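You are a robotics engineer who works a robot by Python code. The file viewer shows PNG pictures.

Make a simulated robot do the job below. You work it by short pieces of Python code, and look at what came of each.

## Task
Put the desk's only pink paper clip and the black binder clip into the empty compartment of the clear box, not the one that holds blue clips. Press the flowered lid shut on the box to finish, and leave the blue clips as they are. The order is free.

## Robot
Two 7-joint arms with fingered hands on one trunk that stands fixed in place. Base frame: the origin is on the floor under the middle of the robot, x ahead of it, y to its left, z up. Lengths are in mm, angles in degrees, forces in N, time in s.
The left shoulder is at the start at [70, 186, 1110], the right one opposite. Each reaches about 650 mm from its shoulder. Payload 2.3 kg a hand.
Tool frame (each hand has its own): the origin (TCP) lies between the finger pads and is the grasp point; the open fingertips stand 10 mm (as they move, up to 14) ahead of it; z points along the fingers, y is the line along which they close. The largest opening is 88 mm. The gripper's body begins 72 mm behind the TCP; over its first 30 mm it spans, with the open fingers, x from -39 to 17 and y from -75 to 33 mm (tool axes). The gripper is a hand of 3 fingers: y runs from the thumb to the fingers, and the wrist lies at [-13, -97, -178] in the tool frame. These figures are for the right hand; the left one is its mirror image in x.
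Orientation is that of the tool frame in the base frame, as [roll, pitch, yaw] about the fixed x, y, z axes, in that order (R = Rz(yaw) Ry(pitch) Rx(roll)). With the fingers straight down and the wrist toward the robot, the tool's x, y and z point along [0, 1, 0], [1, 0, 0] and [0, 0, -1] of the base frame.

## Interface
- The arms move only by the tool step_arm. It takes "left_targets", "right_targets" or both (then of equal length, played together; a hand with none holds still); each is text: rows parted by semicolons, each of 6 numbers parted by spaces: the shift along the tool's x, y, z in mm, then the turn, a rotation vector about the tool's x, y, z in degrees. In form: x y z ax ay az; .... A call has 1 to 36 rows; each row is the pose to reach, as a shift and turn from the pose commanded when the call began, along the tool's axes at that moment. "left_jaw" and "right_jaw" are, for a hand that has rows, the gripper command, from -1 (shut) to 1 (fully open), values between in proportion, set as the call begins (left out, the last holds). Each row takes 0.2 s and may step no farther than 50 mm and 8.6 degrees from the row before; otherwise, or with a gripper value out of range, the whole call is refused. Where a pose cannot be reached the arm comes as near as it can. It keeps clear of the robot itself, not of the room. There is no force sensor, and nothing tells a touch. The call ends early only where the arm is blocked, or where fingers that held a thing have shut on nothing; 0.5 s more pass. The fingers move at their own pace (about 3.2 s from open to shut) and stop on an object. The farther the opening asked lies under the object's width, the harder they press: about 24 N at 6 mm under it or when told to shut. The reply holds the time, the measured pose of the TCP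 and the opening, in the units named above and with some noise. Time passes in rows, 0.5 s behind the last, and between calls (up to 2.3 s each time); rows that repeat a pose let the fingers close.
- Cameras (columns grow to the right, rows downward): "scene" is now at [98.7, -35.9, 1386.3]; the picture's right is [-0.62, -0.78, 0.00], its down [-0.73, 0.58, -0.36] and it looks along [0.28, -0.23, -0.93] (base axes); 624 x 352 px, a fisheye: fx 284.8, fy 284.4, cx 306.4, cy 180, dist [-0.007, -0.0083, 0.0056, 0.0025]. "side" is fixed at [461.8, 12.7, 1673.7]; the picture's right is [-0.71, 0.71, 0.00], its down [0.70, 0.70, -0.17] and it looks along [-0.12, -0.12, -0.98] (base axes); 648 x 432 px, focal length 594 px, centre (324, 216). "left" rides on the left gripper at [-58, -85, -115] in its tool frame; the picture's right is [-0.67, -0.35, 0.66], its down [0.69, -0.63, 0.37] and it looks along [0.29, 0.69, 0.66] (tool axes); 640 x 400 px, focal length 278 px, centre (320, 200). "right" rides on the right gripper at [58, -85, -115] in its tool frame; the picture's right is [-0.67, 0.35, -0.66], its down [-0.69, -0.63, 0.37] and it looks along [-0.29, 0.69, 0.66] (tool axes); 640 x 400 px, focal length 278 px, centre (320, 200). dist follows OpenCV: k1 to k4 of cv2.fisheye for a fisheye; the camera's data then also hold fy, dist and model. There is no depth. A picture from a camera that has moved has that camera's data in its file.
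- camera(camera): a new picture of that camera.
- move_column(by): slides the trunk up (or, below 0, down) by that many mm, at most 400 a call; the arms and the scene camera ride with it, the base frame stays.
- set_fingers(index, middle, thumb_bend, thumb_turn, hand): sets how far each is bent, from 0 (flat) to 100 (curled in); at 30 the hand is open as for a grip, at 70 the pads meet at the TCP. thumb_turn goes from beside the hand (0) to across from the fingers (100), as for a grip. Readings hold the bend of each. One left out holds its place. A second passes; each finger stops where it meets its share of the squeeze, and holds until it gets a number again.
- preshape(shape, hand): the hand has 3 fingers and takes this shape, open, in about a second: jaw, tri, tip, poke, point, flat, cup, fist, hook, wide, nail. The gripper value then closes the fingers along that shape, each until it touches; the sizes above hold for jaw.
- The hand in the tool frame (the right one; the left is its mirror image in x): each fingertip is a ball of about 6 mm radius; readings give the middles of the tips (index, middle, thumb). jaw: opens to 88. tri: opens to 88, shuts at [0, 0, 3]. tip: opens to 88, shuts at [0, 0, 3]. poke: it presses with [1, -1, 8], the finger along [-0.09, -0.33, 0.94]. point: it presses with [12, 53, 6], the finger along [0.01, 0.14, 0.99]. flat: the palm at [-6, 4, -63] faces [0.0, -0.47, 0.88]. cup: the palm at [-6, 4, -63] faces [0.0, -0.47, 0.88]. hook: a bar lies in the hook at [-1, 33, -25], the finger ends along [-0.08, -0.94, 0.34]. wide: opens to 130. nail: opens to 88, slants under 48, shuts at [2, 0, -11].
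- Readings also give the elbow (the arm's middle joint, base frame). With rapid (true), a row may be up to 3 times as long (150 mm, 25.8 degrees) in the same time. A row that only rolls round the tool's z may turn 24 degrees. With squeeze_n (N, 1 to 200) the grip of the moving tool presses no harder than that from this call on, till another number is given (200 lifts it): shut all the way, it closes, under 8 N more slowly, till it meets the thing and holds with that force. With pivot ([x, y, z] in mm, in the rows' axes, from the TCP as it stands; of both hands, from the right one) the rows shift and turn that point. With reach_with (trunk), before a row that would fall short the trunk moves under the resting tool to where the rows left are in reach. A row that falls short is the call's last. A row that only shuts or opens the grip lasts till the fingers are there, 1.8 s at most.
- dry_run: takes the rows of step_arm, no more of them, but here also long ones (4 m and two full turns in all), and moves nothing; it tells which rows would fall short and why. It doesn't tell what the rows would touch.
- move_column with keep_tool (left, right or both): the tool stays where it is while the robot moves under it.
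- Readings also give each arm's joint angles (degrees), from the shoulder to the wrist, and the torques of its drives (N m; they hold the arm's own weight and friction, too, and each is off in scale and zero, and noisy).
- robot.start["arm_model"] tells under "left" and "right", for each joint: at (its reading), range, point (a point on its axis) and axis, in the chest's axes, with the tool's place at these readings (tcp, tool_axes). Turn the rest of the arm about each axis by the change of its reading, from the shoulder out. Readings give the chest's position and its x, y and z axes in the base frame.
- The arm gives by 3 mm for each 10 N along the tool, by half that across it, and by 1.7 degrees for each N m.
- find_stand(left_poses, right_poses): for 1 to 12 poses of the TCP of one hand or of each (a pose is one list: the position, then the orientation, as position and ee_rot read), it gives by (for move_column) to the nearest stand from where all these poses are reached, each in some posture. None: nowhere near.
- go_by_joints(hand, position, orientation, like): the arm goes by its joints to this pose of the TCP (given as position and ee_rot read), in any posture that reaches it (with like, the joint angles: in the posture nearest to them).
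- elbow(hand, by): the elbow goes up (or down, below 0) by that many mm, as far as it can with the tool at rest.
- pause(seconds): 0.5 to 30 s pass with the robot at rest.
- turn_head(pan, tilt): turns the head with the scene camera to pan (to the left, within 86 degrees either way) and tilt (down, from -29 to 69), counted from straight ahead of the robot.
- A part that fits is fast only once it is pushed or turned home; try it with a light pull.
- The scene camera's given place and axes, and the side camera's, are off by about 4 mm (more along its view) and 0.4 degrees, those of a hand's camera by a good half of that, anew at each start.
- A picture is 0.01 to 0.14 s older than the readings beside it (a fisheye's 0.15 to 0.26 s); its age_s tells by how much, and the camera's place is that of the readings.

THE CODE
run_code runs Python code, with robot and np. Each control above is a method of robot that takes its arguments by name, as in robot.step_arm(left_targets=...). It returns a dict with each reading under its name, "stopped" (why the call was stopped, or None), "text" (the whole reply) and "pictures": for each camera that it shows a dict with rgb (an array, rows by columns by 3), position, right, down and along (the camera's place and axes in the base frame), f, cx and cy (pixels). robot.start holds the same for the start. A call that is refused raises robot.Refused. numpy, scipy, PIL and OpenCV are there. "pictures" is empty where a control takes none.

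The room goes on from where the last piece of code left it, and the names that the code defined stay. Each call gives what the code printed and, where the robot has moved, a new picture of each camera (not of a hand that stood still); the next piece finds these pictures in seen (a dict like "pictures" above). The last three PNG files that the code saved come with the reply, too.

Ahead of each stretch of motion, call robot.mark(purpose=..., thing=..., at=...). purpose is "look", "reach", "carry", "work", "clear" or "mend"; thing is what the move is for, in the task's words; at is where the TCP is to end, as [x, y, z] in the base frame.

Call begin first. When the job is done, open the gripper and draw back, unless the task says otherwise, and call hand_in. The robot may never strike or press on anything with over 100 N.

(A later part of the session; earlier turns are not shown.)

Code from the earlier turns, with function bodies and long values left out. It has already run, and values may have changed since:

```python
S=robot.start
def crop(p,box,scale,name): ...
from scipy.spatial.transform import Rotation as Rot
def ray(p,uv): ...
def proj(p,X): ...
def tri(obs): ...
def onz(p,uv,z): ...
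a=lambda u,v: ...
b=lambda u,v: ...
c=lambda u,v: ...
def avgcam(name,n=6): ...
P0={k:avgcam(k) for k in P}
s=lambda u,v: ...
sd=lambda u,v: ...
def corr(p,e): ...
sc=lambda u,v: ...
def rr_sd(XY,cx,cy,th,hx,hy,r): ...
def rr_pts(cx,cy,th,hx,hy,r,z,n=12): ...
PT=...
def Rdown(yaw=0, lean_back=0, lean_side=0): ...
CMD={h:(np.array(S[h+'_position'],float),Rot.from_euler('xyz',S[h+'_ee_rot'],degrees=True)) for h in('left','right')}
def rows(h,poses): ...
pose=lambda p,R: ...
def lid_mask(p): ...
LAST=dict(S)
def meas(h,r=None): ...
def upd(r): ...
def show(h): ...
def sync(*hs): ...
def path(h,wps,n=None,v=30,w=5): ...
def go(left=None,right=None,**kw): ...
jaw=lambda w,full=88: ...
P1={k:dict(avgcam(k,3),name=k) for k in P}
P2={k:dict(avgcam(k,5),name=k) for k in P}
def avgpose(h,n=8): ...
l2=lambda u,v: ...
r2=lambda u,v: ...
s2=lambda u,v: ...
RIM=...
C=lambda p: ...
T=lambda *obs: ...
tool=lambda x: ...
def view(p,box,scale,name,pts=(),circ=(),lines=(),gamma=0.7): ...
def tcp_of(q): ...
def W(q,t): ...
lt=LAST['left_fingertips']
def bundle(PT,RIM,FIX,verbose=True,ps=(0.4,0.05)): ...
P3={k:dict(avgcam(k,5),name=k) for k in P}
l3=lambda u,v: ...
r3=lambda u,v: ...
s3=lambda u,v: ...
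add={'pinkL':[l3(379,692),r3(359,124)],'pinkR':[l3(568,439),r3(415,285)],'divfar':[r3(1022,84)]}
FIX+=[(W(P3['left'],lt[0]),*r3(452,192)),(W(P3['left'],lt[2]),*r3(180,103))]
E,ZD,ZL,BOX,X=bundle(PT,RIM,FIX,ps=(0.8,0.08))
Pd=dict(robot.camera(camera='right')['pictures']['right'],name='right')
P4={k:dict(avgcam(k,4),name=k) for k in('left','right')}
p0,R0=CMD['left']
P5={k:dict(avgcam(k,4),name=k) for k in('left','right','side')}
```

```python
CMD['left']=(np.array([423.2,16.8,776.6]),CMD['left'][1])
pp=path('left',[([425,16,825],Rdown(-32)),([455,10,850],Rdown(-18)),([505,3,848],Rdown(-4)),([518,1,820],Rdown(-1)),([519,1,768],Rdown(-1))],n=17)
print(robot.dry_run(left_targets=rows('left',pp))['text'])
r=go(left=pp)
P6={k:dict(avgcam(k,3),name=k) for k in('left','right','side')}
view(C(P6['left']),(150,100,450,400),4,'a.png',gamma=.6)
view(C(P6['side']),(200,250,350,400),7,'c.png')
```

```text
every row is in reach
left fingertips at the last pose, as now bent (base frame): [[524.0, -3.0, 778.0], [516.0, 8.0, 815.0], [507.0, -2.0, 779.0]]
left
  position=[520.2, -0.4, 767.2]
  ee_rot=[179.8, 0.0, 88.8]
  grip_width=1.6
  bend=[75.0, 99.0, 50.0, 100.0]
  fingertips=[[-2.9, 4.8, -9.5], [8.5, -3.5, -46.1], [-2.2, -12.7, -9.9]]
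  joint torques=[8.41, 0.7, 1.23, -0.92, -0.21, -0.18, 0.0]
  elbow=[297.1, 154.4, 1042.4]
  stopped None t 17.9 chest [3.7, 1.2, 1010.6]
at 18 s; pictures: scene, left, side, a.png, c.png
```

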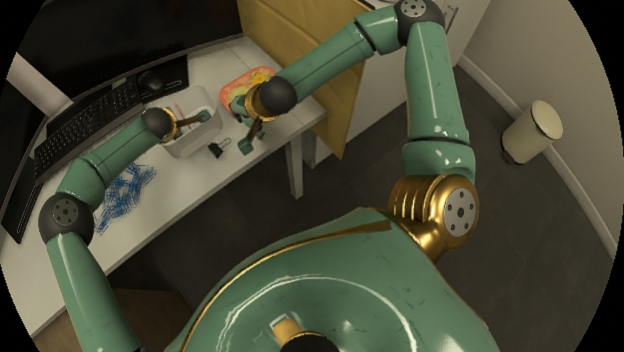

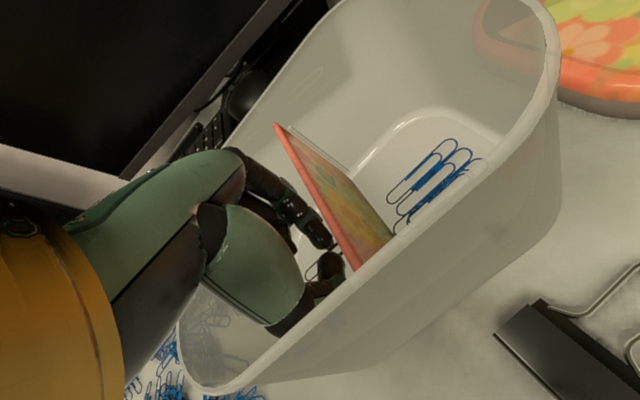

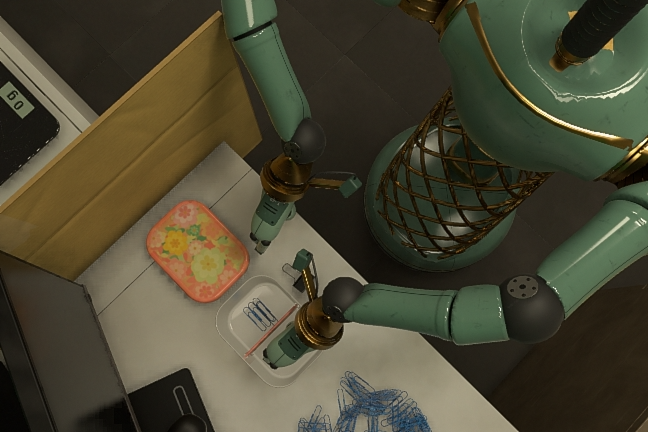

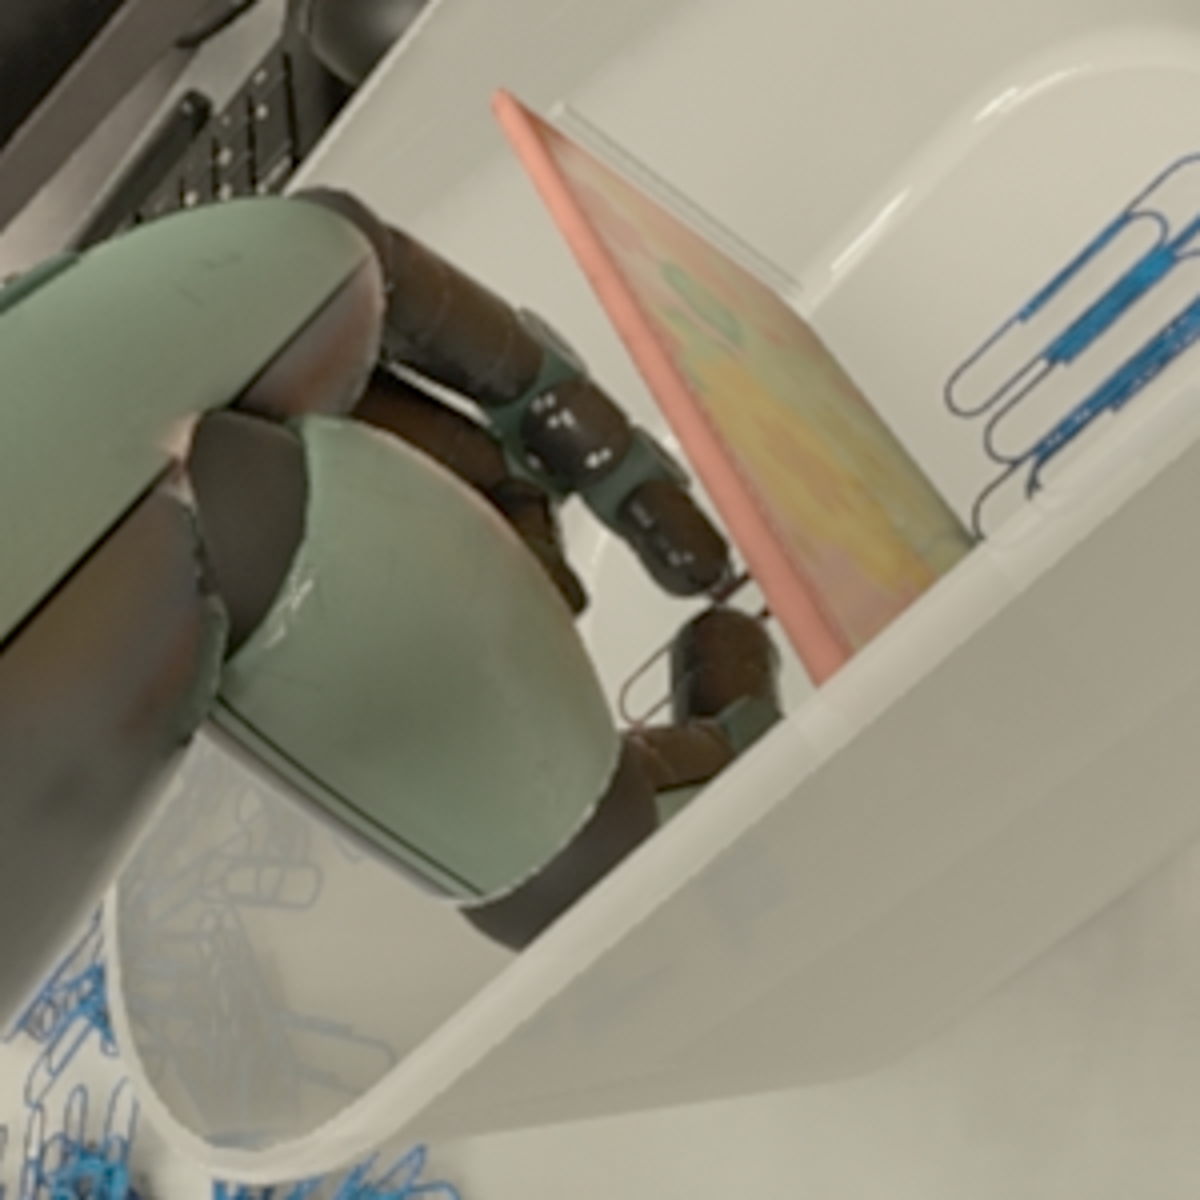

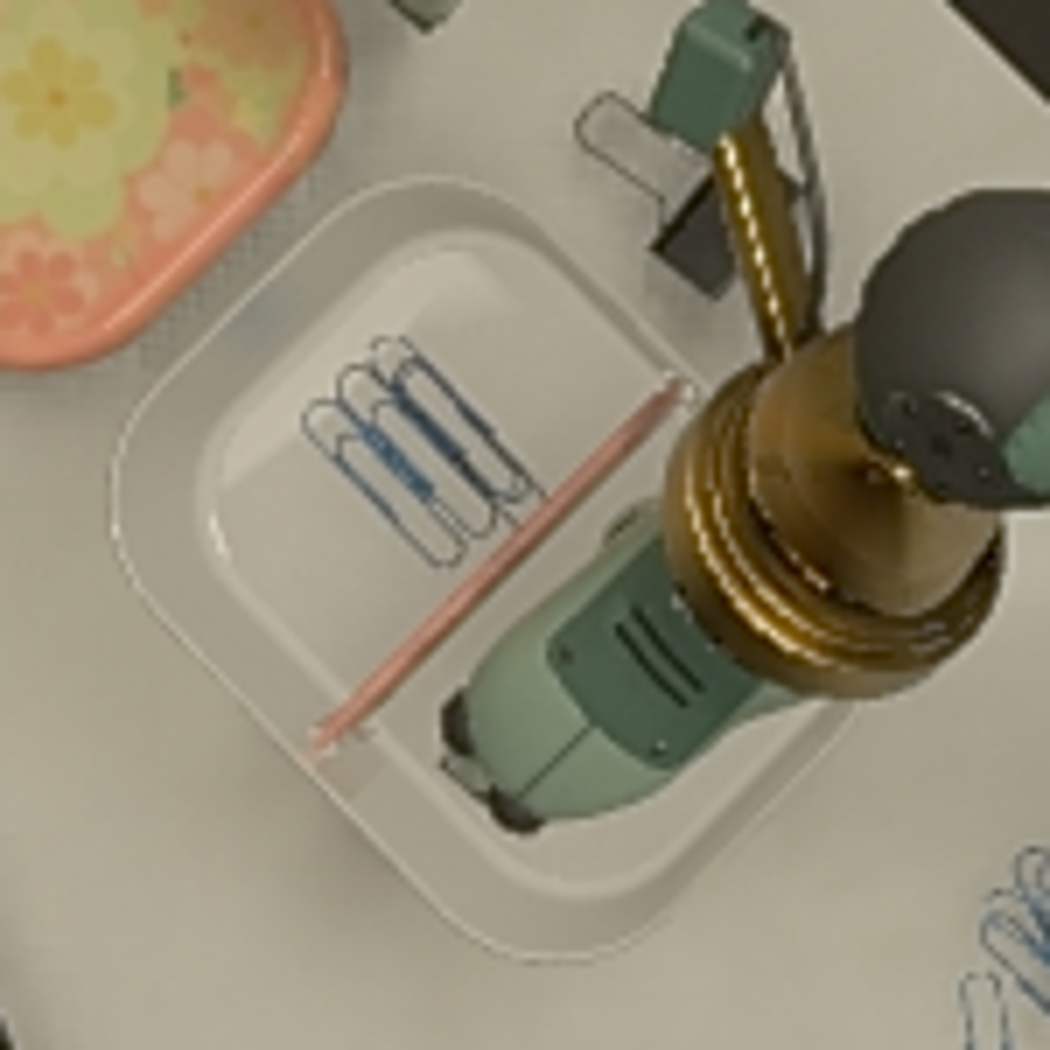

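```python
r=go(left=path('left',[([518.5,3,753],Rdown(-1))],n=3))
robot.mark(purpose='clear',thing='pink paper clip',at=[435,170,815])
r=go(left=[CMD['left']],left_jaw=jaw(15))
q=robot.camera(camera='left')['pictures']['left']; view(q,(230,170,400,330),6,'a.png',gamma=.55)
r=go(left=path('left',[([517,4,825],Rdown(-1)),([505,30,855],Rdown(-8)),([465,115,850],Rdown(-26)),([435,170,815],Rdown(-38))],n=14))
P7={k:dict(avgcam(k,4),name=k) for k in('left','right','side')}
view(C(P7['side']),(200,220,350,400),7,'c.png')
view(C(P7['right']),(140,80,420,350),4,'b.png',gamma=.5)
```

```text
left
  position=[517.2, 1.7, 753.7]
  ee_rot=[179.8, 0.0, 88.8]
  grip_width=1.6
  bend=[75.0, 99.0, 50.0, 100.0]
  fingertips=[[-2.9, 4.8, -9.5], [8.5, -3.5, -46.1], [-2.2, -12.7, -9.9]]
  joint torques=[7.26, 0.07, 1.35, -1.28, -0.14, 0.0, -0.01]
  elbow=[294.7, 157.1, 1039.3]
  stopped None t 18.9 chest [4.2, 0.8, 1010.2]
left
  position=[517.3, 1.2, 753.9]
  ee_rot=[179.8, 0.0, 88.8]
  grip_width=15.3
  bend=[72.0, 93.0, 50.0, 100.0]
  fingertips=[[-0.8, 14.1, -10.1], [8.7, -3.1, -40.1], [-1.9, -15.6, -10.8]]
  joint torques=[7.82, 0.42, 1.21, -1.18, -0.23, -0.1, 0.04]
  elbow=[293.6, 158.7, 1038.2]
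  stopped None t 20.2 chest [4.2, 0.8, 1010.2]
left
  position=[435.6, 167.0, 815.7]
  ee_rot=[-180.0, 0.1, 51.9]
  grip_width=15.4
  bend=[72.0, 93.0, 50.0, 100.0]
  fingertips=[[-0.8, 14.1, -10.1], [8.7, -3.1, -40.1], [-1.9, -15.6, -10.8]]
  joint torques=[6.1, -0.89, 2.01, -0.37, -0.03, -0.37, 0.08]
  elbow=[207.5, 361.5, 1066.2]
  stopped None t 24.2 chest [5.2, 2.1, 1009.7]
at 24 s; pictures: scene, left, side, a.png, c.png, b.png
```

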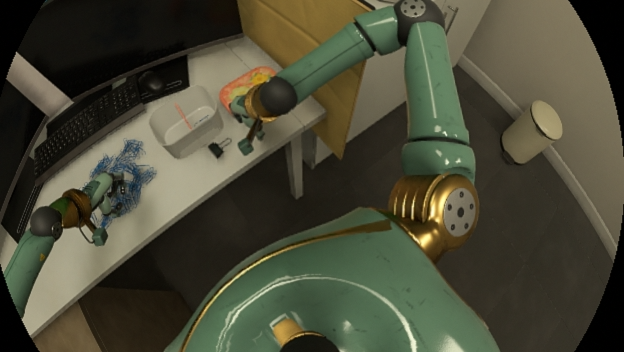

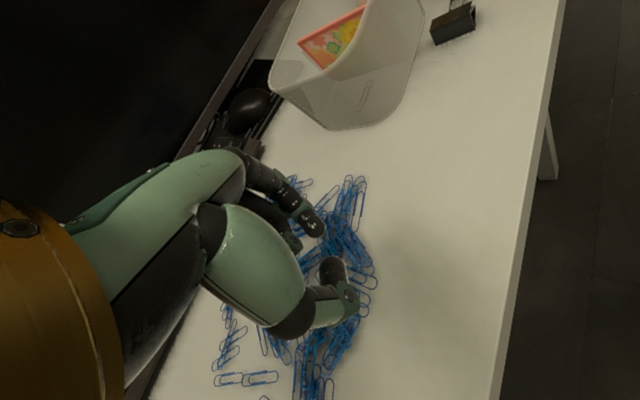

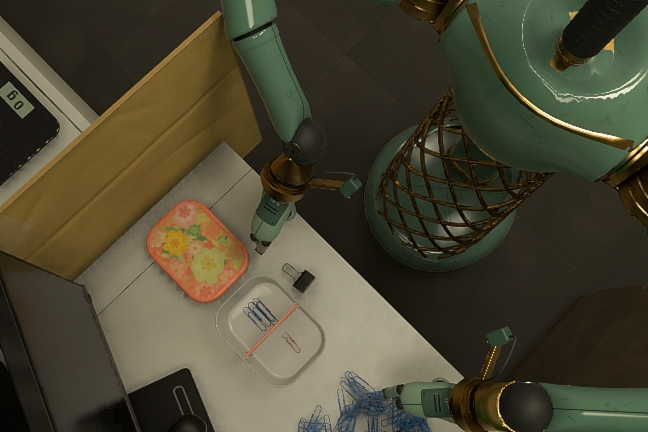

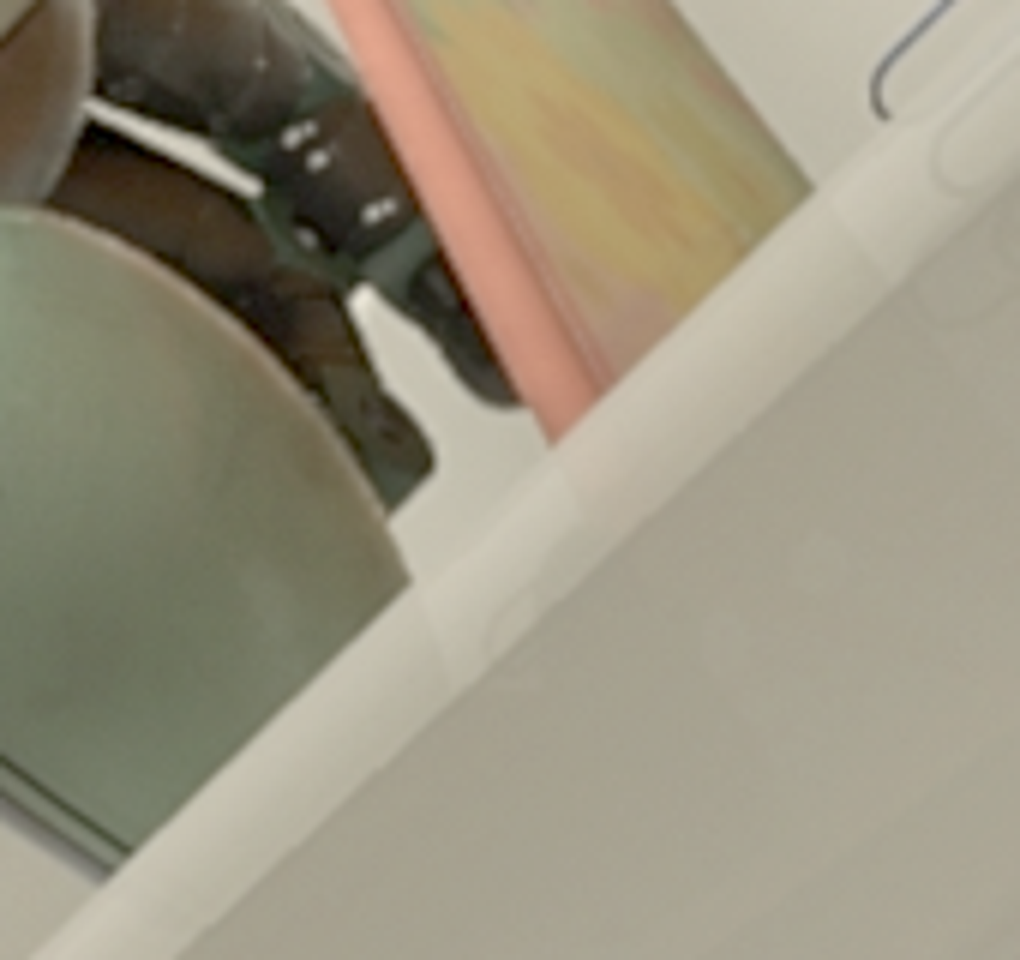

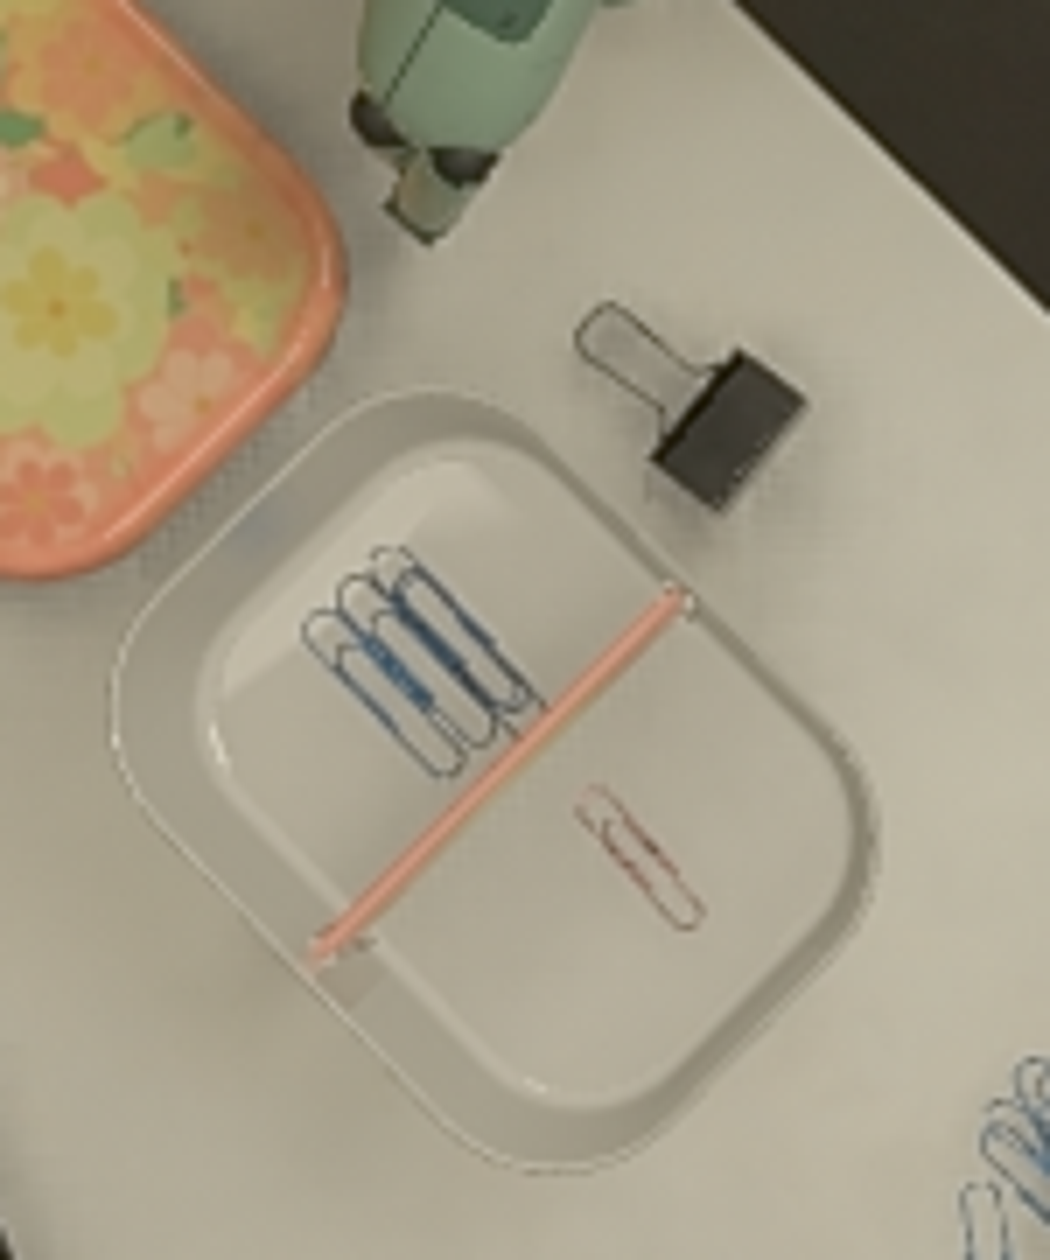

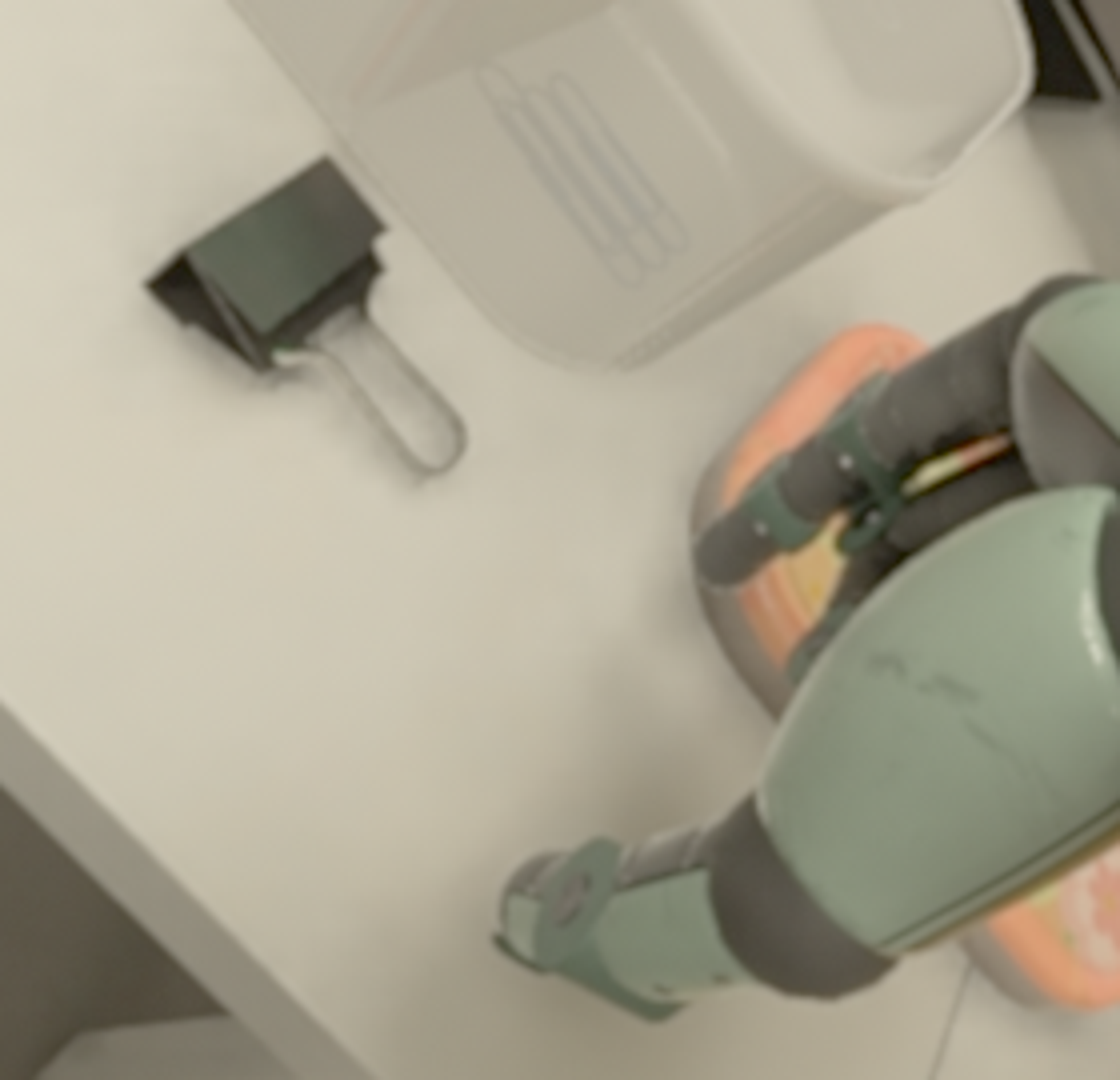

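```python
s7=lambda u,v:(P7['side'],np.array([200+u/7,220+v/7])); r7=lambda u,v:(P7['right'],np.array([140+u/4,80+v/4]))
OZ=lambda ob,z:onz(C(ob[0]),ob[1],z)
pr,Rr=tcp_of(P7['right']); toolR=lambda x:Rr.inv().apply(x-pr); print(pr,meas('right')[0])
for n,us,ur,z in[('topfar',(716,511),(326,156),765),('topnear',(807,402),(186,249),765),('edgefar',(660,447),(386,229),765),('edgenear',(742,350),(260,334),765),('handle',(586,313),(455,465),752)]:
    print(n,OZ(s7(*us),z),OZ(r7(*ur),z))
for u,z in[((385,208),808),((429,246),808),((352,115),850),((375,147),850),((462,187),850),((385,160),835)]: print(toolR(OZ(s7(*u),z)))
for u in[(228,0),(320,122),(420,250),(500,335)]: print('foot',OZ(r7(*u),753))
for u in[(560,457),(650,548),(760,662),(830,735)]: print('rim',OZ(s7(*u),827.5))
```

```text
[ 413.79 -132.88  791.14] [ 415.2 -130.6  788.7]
topfar [449.04 -37.28 765.  ] [451.39 -39.75 765.  ]
topnear [418.34 -39.88 765.  ] [419.4  -43.61 765.  ]
edgefar [447.83 -55.77 765.  ] [451.38 -54.34 765.  ]
edgenear [420.29 -58.01 765.  ] [419.45 -58.83 765.  ]
handle [438.32 -89.51 752.  ] [440.91 -91.36 752.  ]
[ -1.97  40.01 -17.06]
[ 10.32  40.9  -17.11]
[-12.08  30.09 -58.98]
[ -4.43  32.49 -59.02]
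[ 14.47  28.58 -59.06]
[ -3.7   32.87 -44.02]
foot [467.85  -4.82 753.  ]
foot [466.4 -30.  753. ]
foot [465.5  -57.72 753.  ]
foot [467.53 -78.27 753.  ]
rim [464.32 -64.04 827.5 ]
rim [464.38 -38.05 827.5 ]
rim [464.84  -6.16 827.5 ]
rim [465.2   14.04 827.5 ]
at 24 s; pictures: none, as the robot has not moved
```

```python
CMD['right']=(np.array([414.2,-132.4,789.8]),Rot.from_euler('xyz',[-179.7,0.2,98.3],degrees=True))
robot.mark(purpose='reach',thing='black binder clip',at=[426,-50,761])
r=go(right=path('right',[([415,-70,787],Rdown(5,-2)),([417.5,-50.5,778],Rdown(4,-3))],n=6),right_jaw=jaw(66))
P8={k:dict(avgcam(k,4),name=k) for k in('left','right','side')}
print(tcp_of(P8['right'])[0])
view(C(P8['side']),(255,235,345,325),12,'c.png')
view(C(P8['right']),(220,130,420,350),5,'b.png',gamma=.5)
view(C(P8['left']),(370,0,530,80),7,'a.png',gamma=.5)
```

```text
right
  position=[410.3, -90.4, 790.0]
  ee_rot=[178.0, 0.1, 95.8]
  grip_width=68.4
  bend=[40.0, 93.0, 38.0, 100.0]
  fingertips=[[-0.3, 39.7, 4.8], [-9.1, -3.1, -39.7], [0.0, -40.6, 3.2]]
  joint torques=[4.2, -5.38, 3.55, -0.14, -0.09, -0.03, 0.0]
  elbow=[268.0, -277.8, 1076.1]
  stopped stopped in row 5 (right hand): the arm was blocked; the commanded pose is now the measured one t 25.6 chest [-5.4, -5.7, 1010.9]
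time: 25.6
left_position: [430.5, 163.7, 818.8]
left_ee_rot: [180.0, -0.3, 51.8]
left_grip_width: 15.4
left_shape: nail
left_bend: [72.0, 93.0, 50.0, 100.0]
left_fingertips: [[-0.8, 14.1, -10.1], [8.7, -3.1, -40.1], [-1.9, -15.6, -10.8]]
left_joint angles: [117.1, 54.2, 49.5, 105.7, 94.7, 32.3, -169.9]
left_joint torques: [5.46, -0.37, 2.24, -0.61, 0.06, -0.49, 0.03]
left_elbow: [211.8, 361.3, 1066.5]
right_position: [410.3, -90.4, 790.0]
right_ee_rot: [178.0, 0.1, 95.8]
right_grip_width: 68.4
right_shape: tip
right_bend: [40.0, 93.0, 38.0, 100.0]
right_fingertips: [[-0.3, 39.7, 4.8], [-9.1, -3.1, -39.7], [0.0, -40.6, 3.2]]
right_joint angles: [111.8, 28.5, 51.7, 119.1, 48.8, 57.5, -77.5]
right_joint torques: [4.2, -5.38, 3.55, -0.14, -0.09, -0.03, 0.0]
right_elbow: [268.0, -277.8, 1076.1]
right joints allow a turn about the tool's z of: [140.0, -40.0]
trunk travel left (down, up): [-569.0, 271.0]
chest position: [-5.4, -5.7, 1010.9]
chest axes: [[1.0, -0.0021, 0.0064], [0.0021, 1.0, 0.0064], [-0.0064, -0.0064, 1.0]]
head pan, tilt: [-38.5, 68.8]
stopped in row 5 (right hand): the arm was blocked; the commanded pose is now the measured one
[409.59 -90.11 791.79]
at 26 s; pictures: scene, right, left, side, c.png, b.png, a.png
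```

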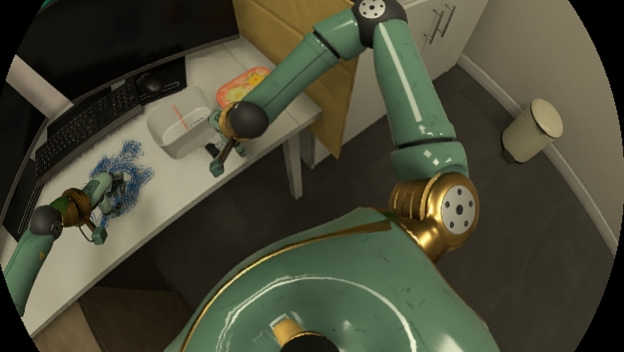

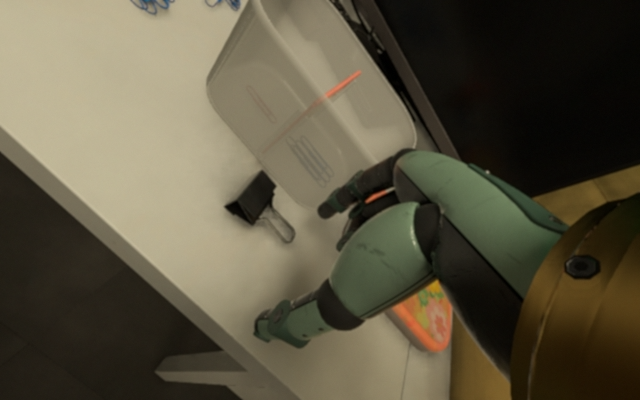

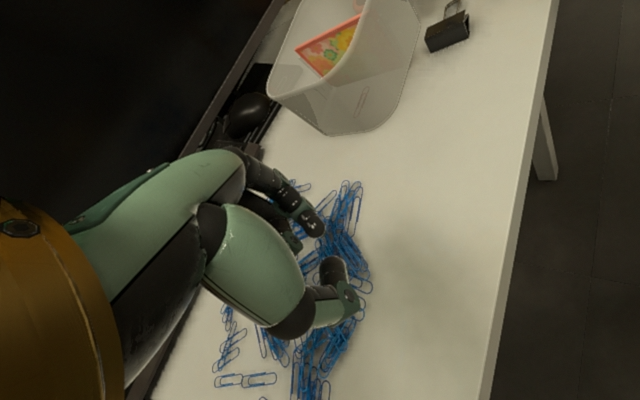

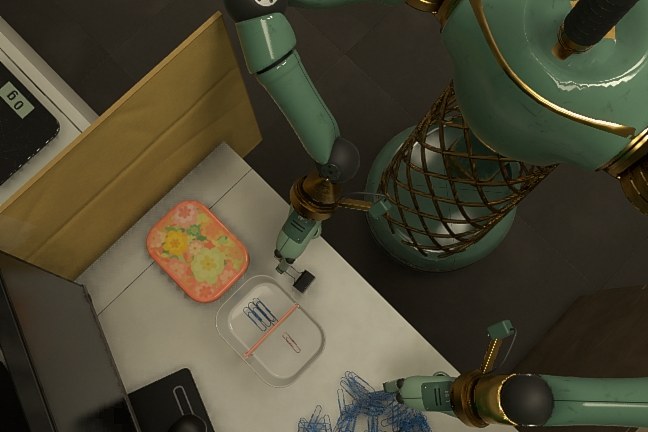

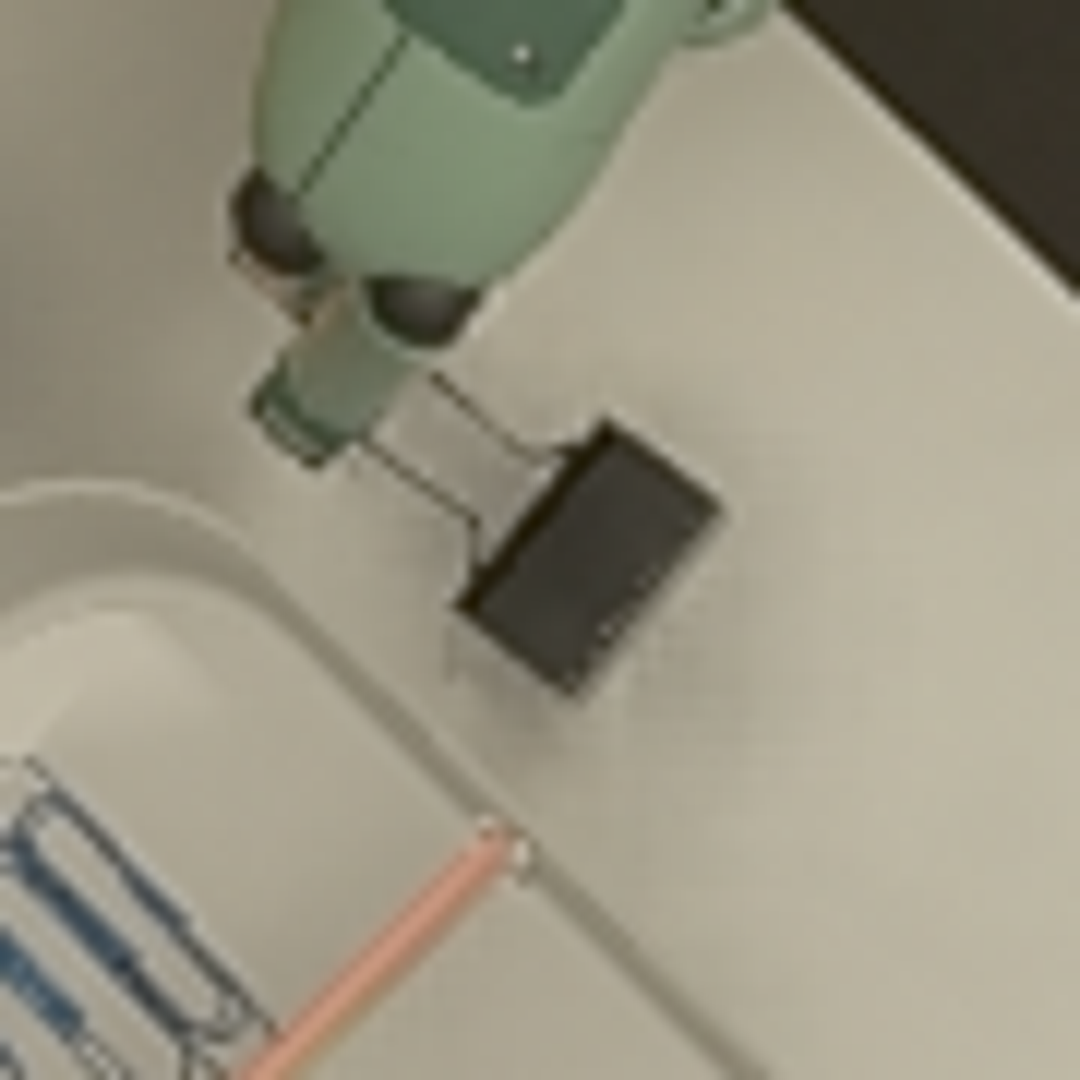

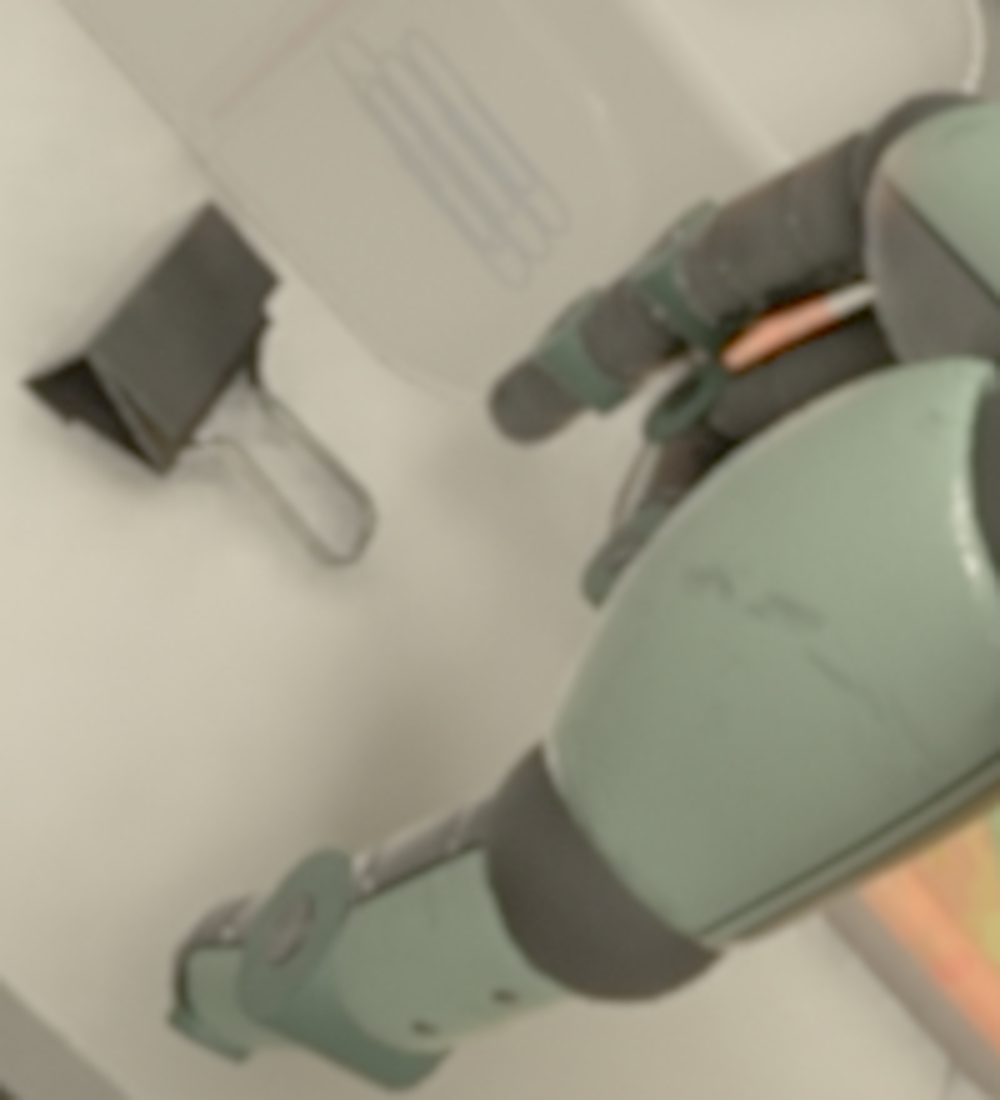

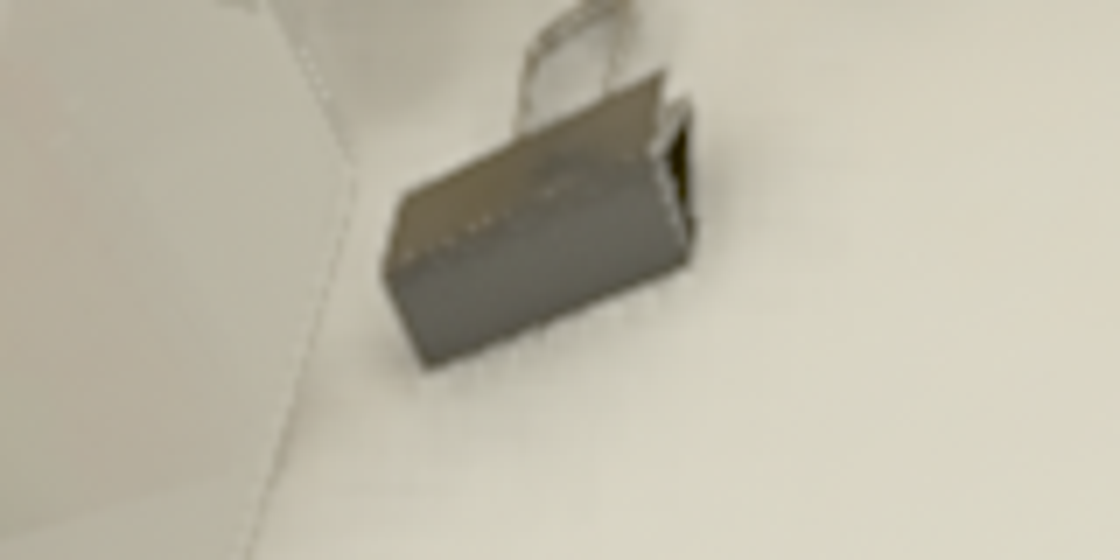

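```python
P9={k:dict(avgcam(k,4),name=k) for k in('left','right','side','scene')}
for h in('left','right'): print(h,tcp_of(P7[h])[0],tcp_of(P8[h])[0],tcp_of(P9[h])[0])
print(P3['scene']['position'],P9['scene']['position'],P3['scene']['along'],P9['scene']['along'])
cor=T((P2['side'],np.array([220,11.])),s(728,126)); print('board corner',cor)
view(C(P9['side']),(150,0,450,260),4,'a.png',pts=[cor[0],np.array(LAST['right_elbow'])],gamma=.6)
view(C(P9['scene']),(190,0,500,260),4,'b.png',pts=[cor[0],np.array(LAST['right_elbow'])],gamma=.6)
view(C(P1['scene']),(190,0,500,260),4,'c.png',pts=[cor[0]],gamma=.6)
```

```text
left [434.3  168.89 815.52] [430.35 162.59 817.85] [430.35 162.59 817.85]
right [ 413.79 -132.88  791.14] [409.59 -90.11 791.79] [409.59 -90.11 791.79]
[  98.5  -35.5 1286.2] [  85.7  -43.6 1287.6] [ 0.28 -0.23 -0.93] [ 0.29 -0.22 -0.93]
board corner (array([ 296.01, -307.35, 1062.22]), [array([0. , 0.2]), array([ 0.1, -0. ])])
at 26 s; pictures: a.png, b.png, c.png
```

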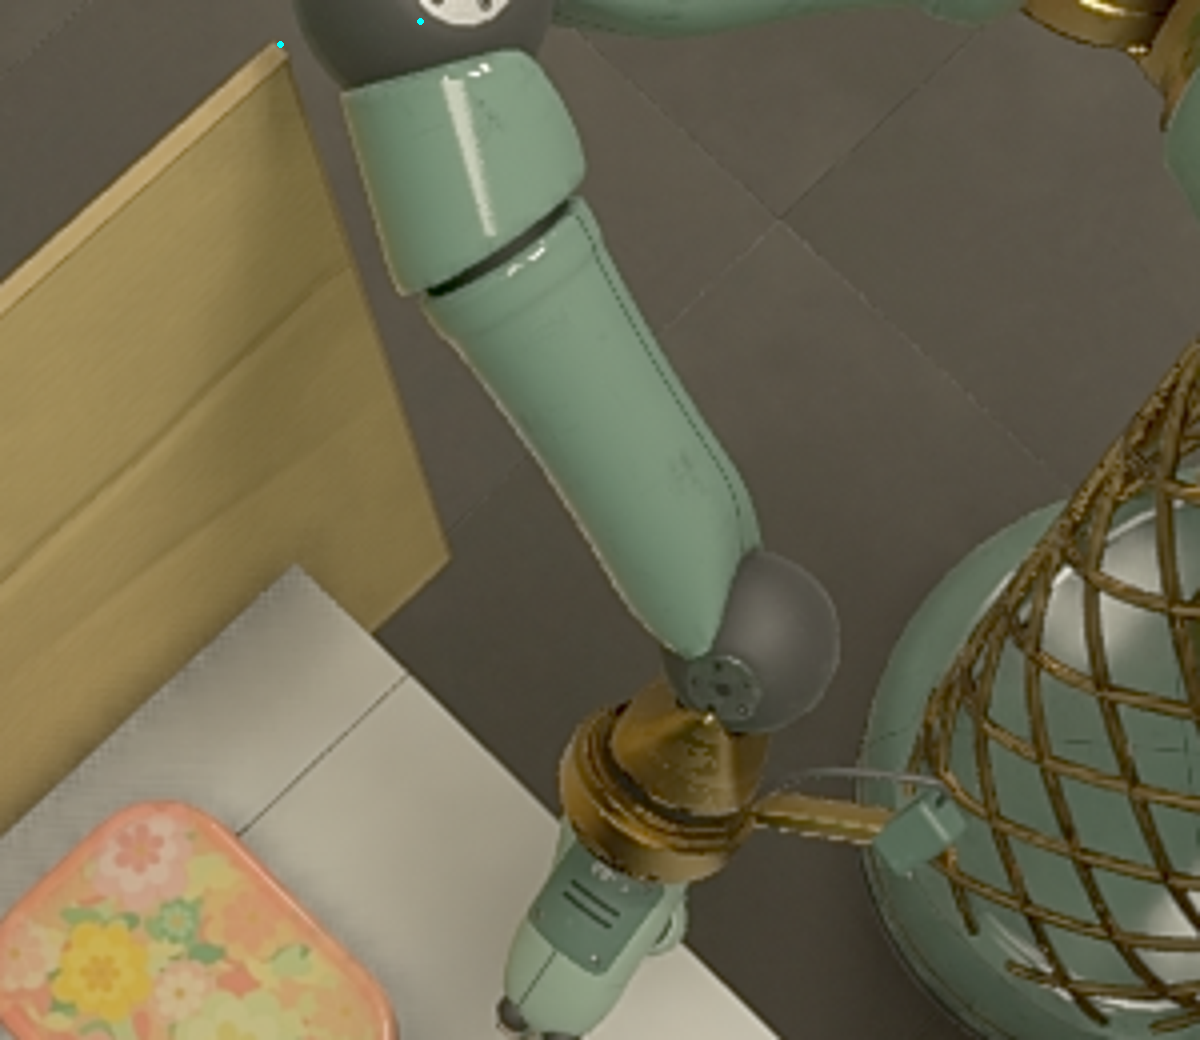

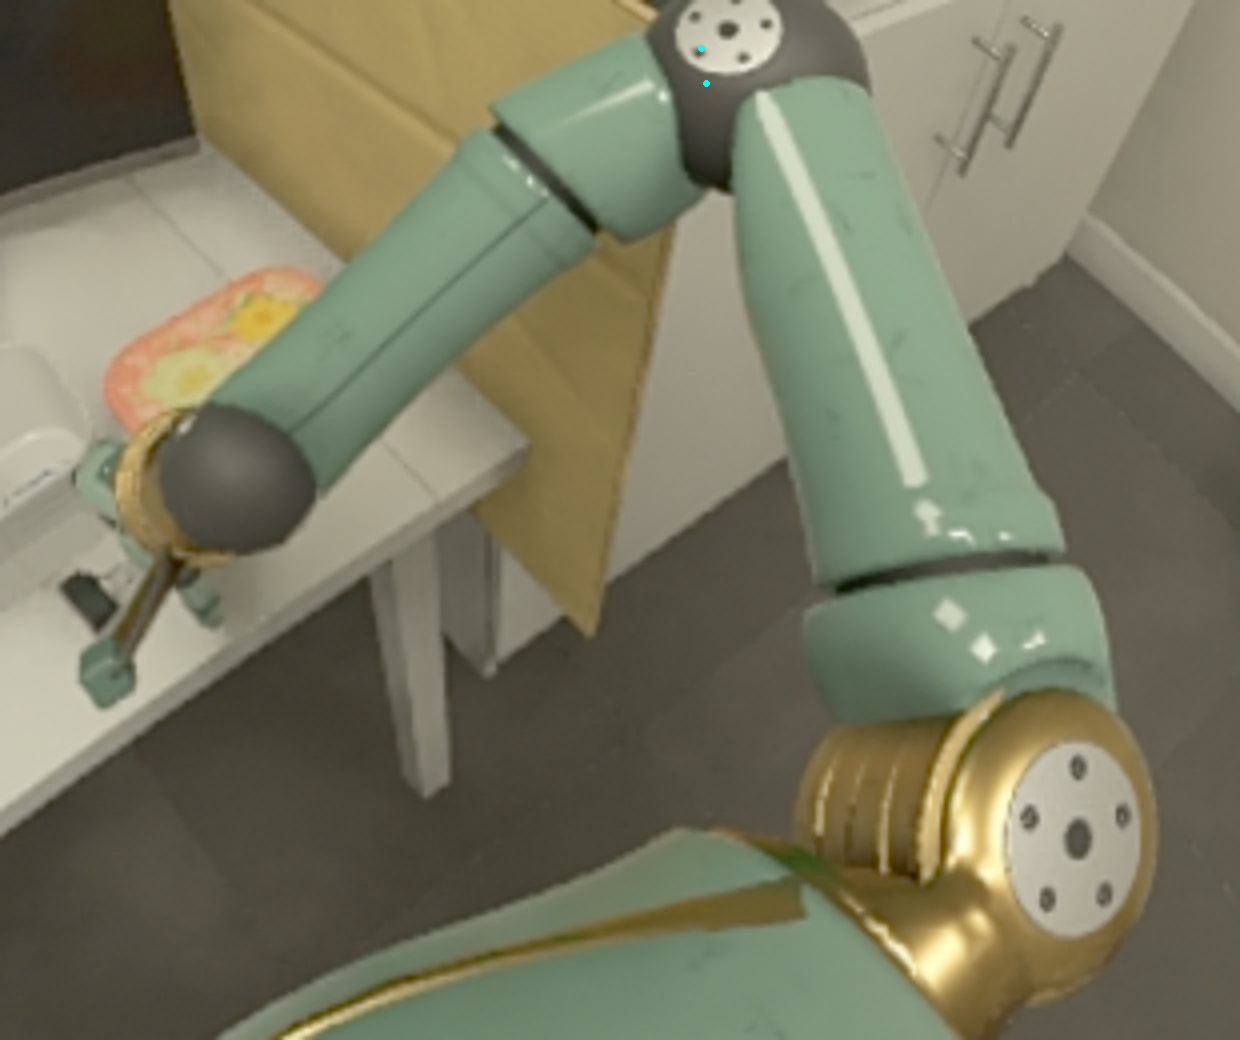

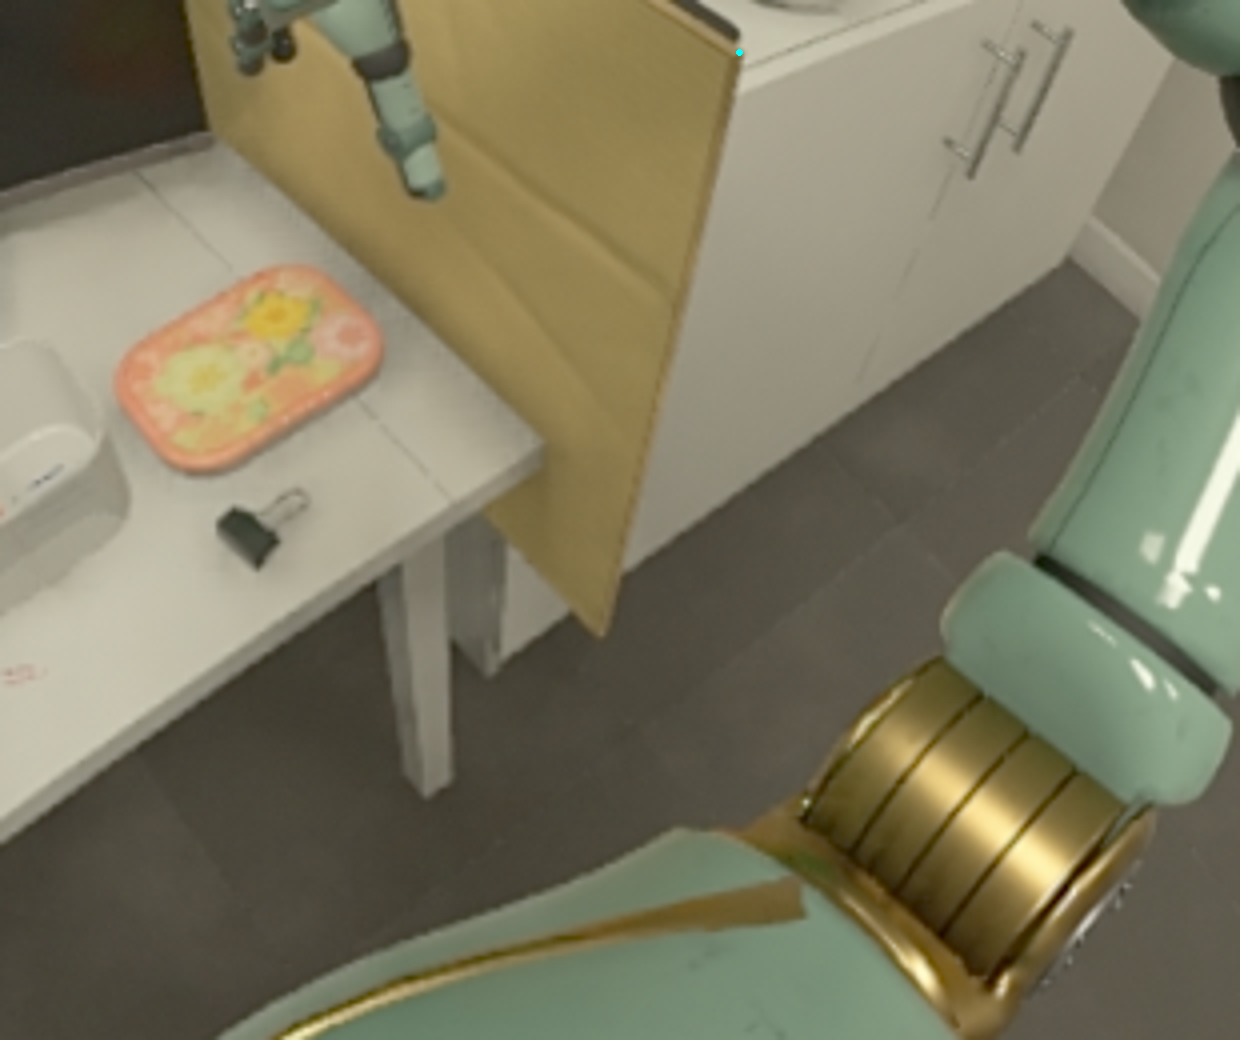

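```python
CORNER=cor[0]
robot.mark(purpose='mend',thing='right elbow caught on the board beside the desk',at=[416,-85,868])
r=upd(robot.move_column(by=80)); print(r['text'])
AM=S['arm_model']
def fk(h,q,chest):
    m=AM[h]; Rm=Rot.identity(); t=np.zeros(3); pts=[]
    for i in range(7):
        p_=np.array(m['point'][i]); pts.append(Rm.apply(p_)+t)
        Ri=Rot.from_rotvec(np.array(m['axis'][i])*np.radians(q[i]-m['at'][i]))
        t=t+Rm.apply(p_-Ri.apply(p_)); Rm=Rm*Ri
    return Rm.apply(m['tcp'])+t+chest,Rm*Rot.from_matrix(np.array(m['tool_axes']).T),np.array(pts)+chest
def swivel(pts,h='right'):
    sh,el,wr=pts[1],pts[3],pts[5]; ax=(wr-sh)/np.linalg.norm(wr-sh)
    up=np.array([0,0,1.])-ax*ax[2]; up/=np.linalg.norm(up); sdv=np.cross(ax,up)*(1 if h=='right' else -1)
    return np.degrees(np.arctan2((el-sh)@sdv,(el-sh)@up))
for h,q in[('right',S['right_joint angles']),('right',LAST['right_joint angles']),('left',S['left_joint angles']),('left',LAST['left_joint angles'])]:
    o=fk(h,q,np.array(LAST['chest position'])); print(h,o[0],o[2][3],swivel(o[2],h))
for h,tcp,yaw,el in[('right',[409,-160,900],8,[188.7,-350.3,1120.1]),('right',[414,-133,790],8,[239.2,-323.5,1078]),('left',[413,21,860],-25,[256.8,253.6,1124.9]),('left',[422,18,751],-36,[290,247.7,1050.1]),('left',[520,0,767],-1,[297.1,154.4,1042.4])]:
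    pts=np.zeros((7,3)); pts[1]=[70,186 if h=='left' else -186,1010]; pts[3]=el; pts[5]=np.array(tcp)+Rdown(yaw).apply([13 if h=='left' else -13,-97,-178]); print(h,swivel(pts,h))
```

```text
time: 26.4
left_position: [432.0, 166.2, 822.9]
left_ee_rot: [180.0, -0.1, 51.8]
left_grip_width: 15.4
left_shape: nail
left_bend: [72.0, 93.0, 50.0, 100.0]
left_fingertips: [[-0.8, 14.1, -10.1], [8.7, -3.1, -40.1], [-1.9, -15.6, -10.8]]
left_joint angles: [117.4, 53.6, 50.1, 105.7, 94.8, 33.1, -169.5]
left_joint torques: [5.95, -0.89, 2.01, -0.27, 0.03, -0.45, 0.08]
left_elbow: [210.7, 359.3, 1065.4]
right_position: [412.9, -84.2, 792.0]
right_ee_rot: [178.2, 0.3, 96.0]
right_grip_width: 68.4
right_shape: tip
right_bend: [40.0, 93.0, 38.0, 100.0]
right_fingertips: [[-0.3, 39.7, 4.8], [-9.1, -3.1, -39.7], [0.0, -40.6, 3.2]]
right_joint angles: [112.3, 29.5, 51.4, 119.5, 48.9, 57.0, -78.1]
right_joint torques: [5.15, -1.54, 2.46, -0.11, -0.22, 0.12, 0.09]
right_elbow: [268.7, -281.0, 1077.2]
trunk travel left (down, up): [-569.0, 271.0]
chest position: [-5.5, 2.6, 1012.0]
chest axes: [[1.0, 0.0012, 0.005], [-0.0012, 1.0, -0.001], [-0.005, 0.0009, 1.0]]
head pan, tilt: [-38.5, 68.8]
stopped: the arm was blocked; the commanded pose is now the measured one
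right [ 368.13 -194.52 1037.88] [ 120.9  -347.95 1160.3 ] 71.679586843559
right [407.33 -83.62 791.65] [ 258.51 -279.73 1078.37] 58.46449917328415
left [ 343.08  134.02 1015.67] [ 140.84  330.89 1174.25] 61.33049004531493
left [427.35 169.34 821.59] [ 200.55  362.84 1068.15] 66.92022337267092
right 65.66015512065435
right 59.14097391050752
left 53.635057186245945
left 56.48402296762531
left 46.27170417835703
at 26 s; pictures: scene, right, left, side
```

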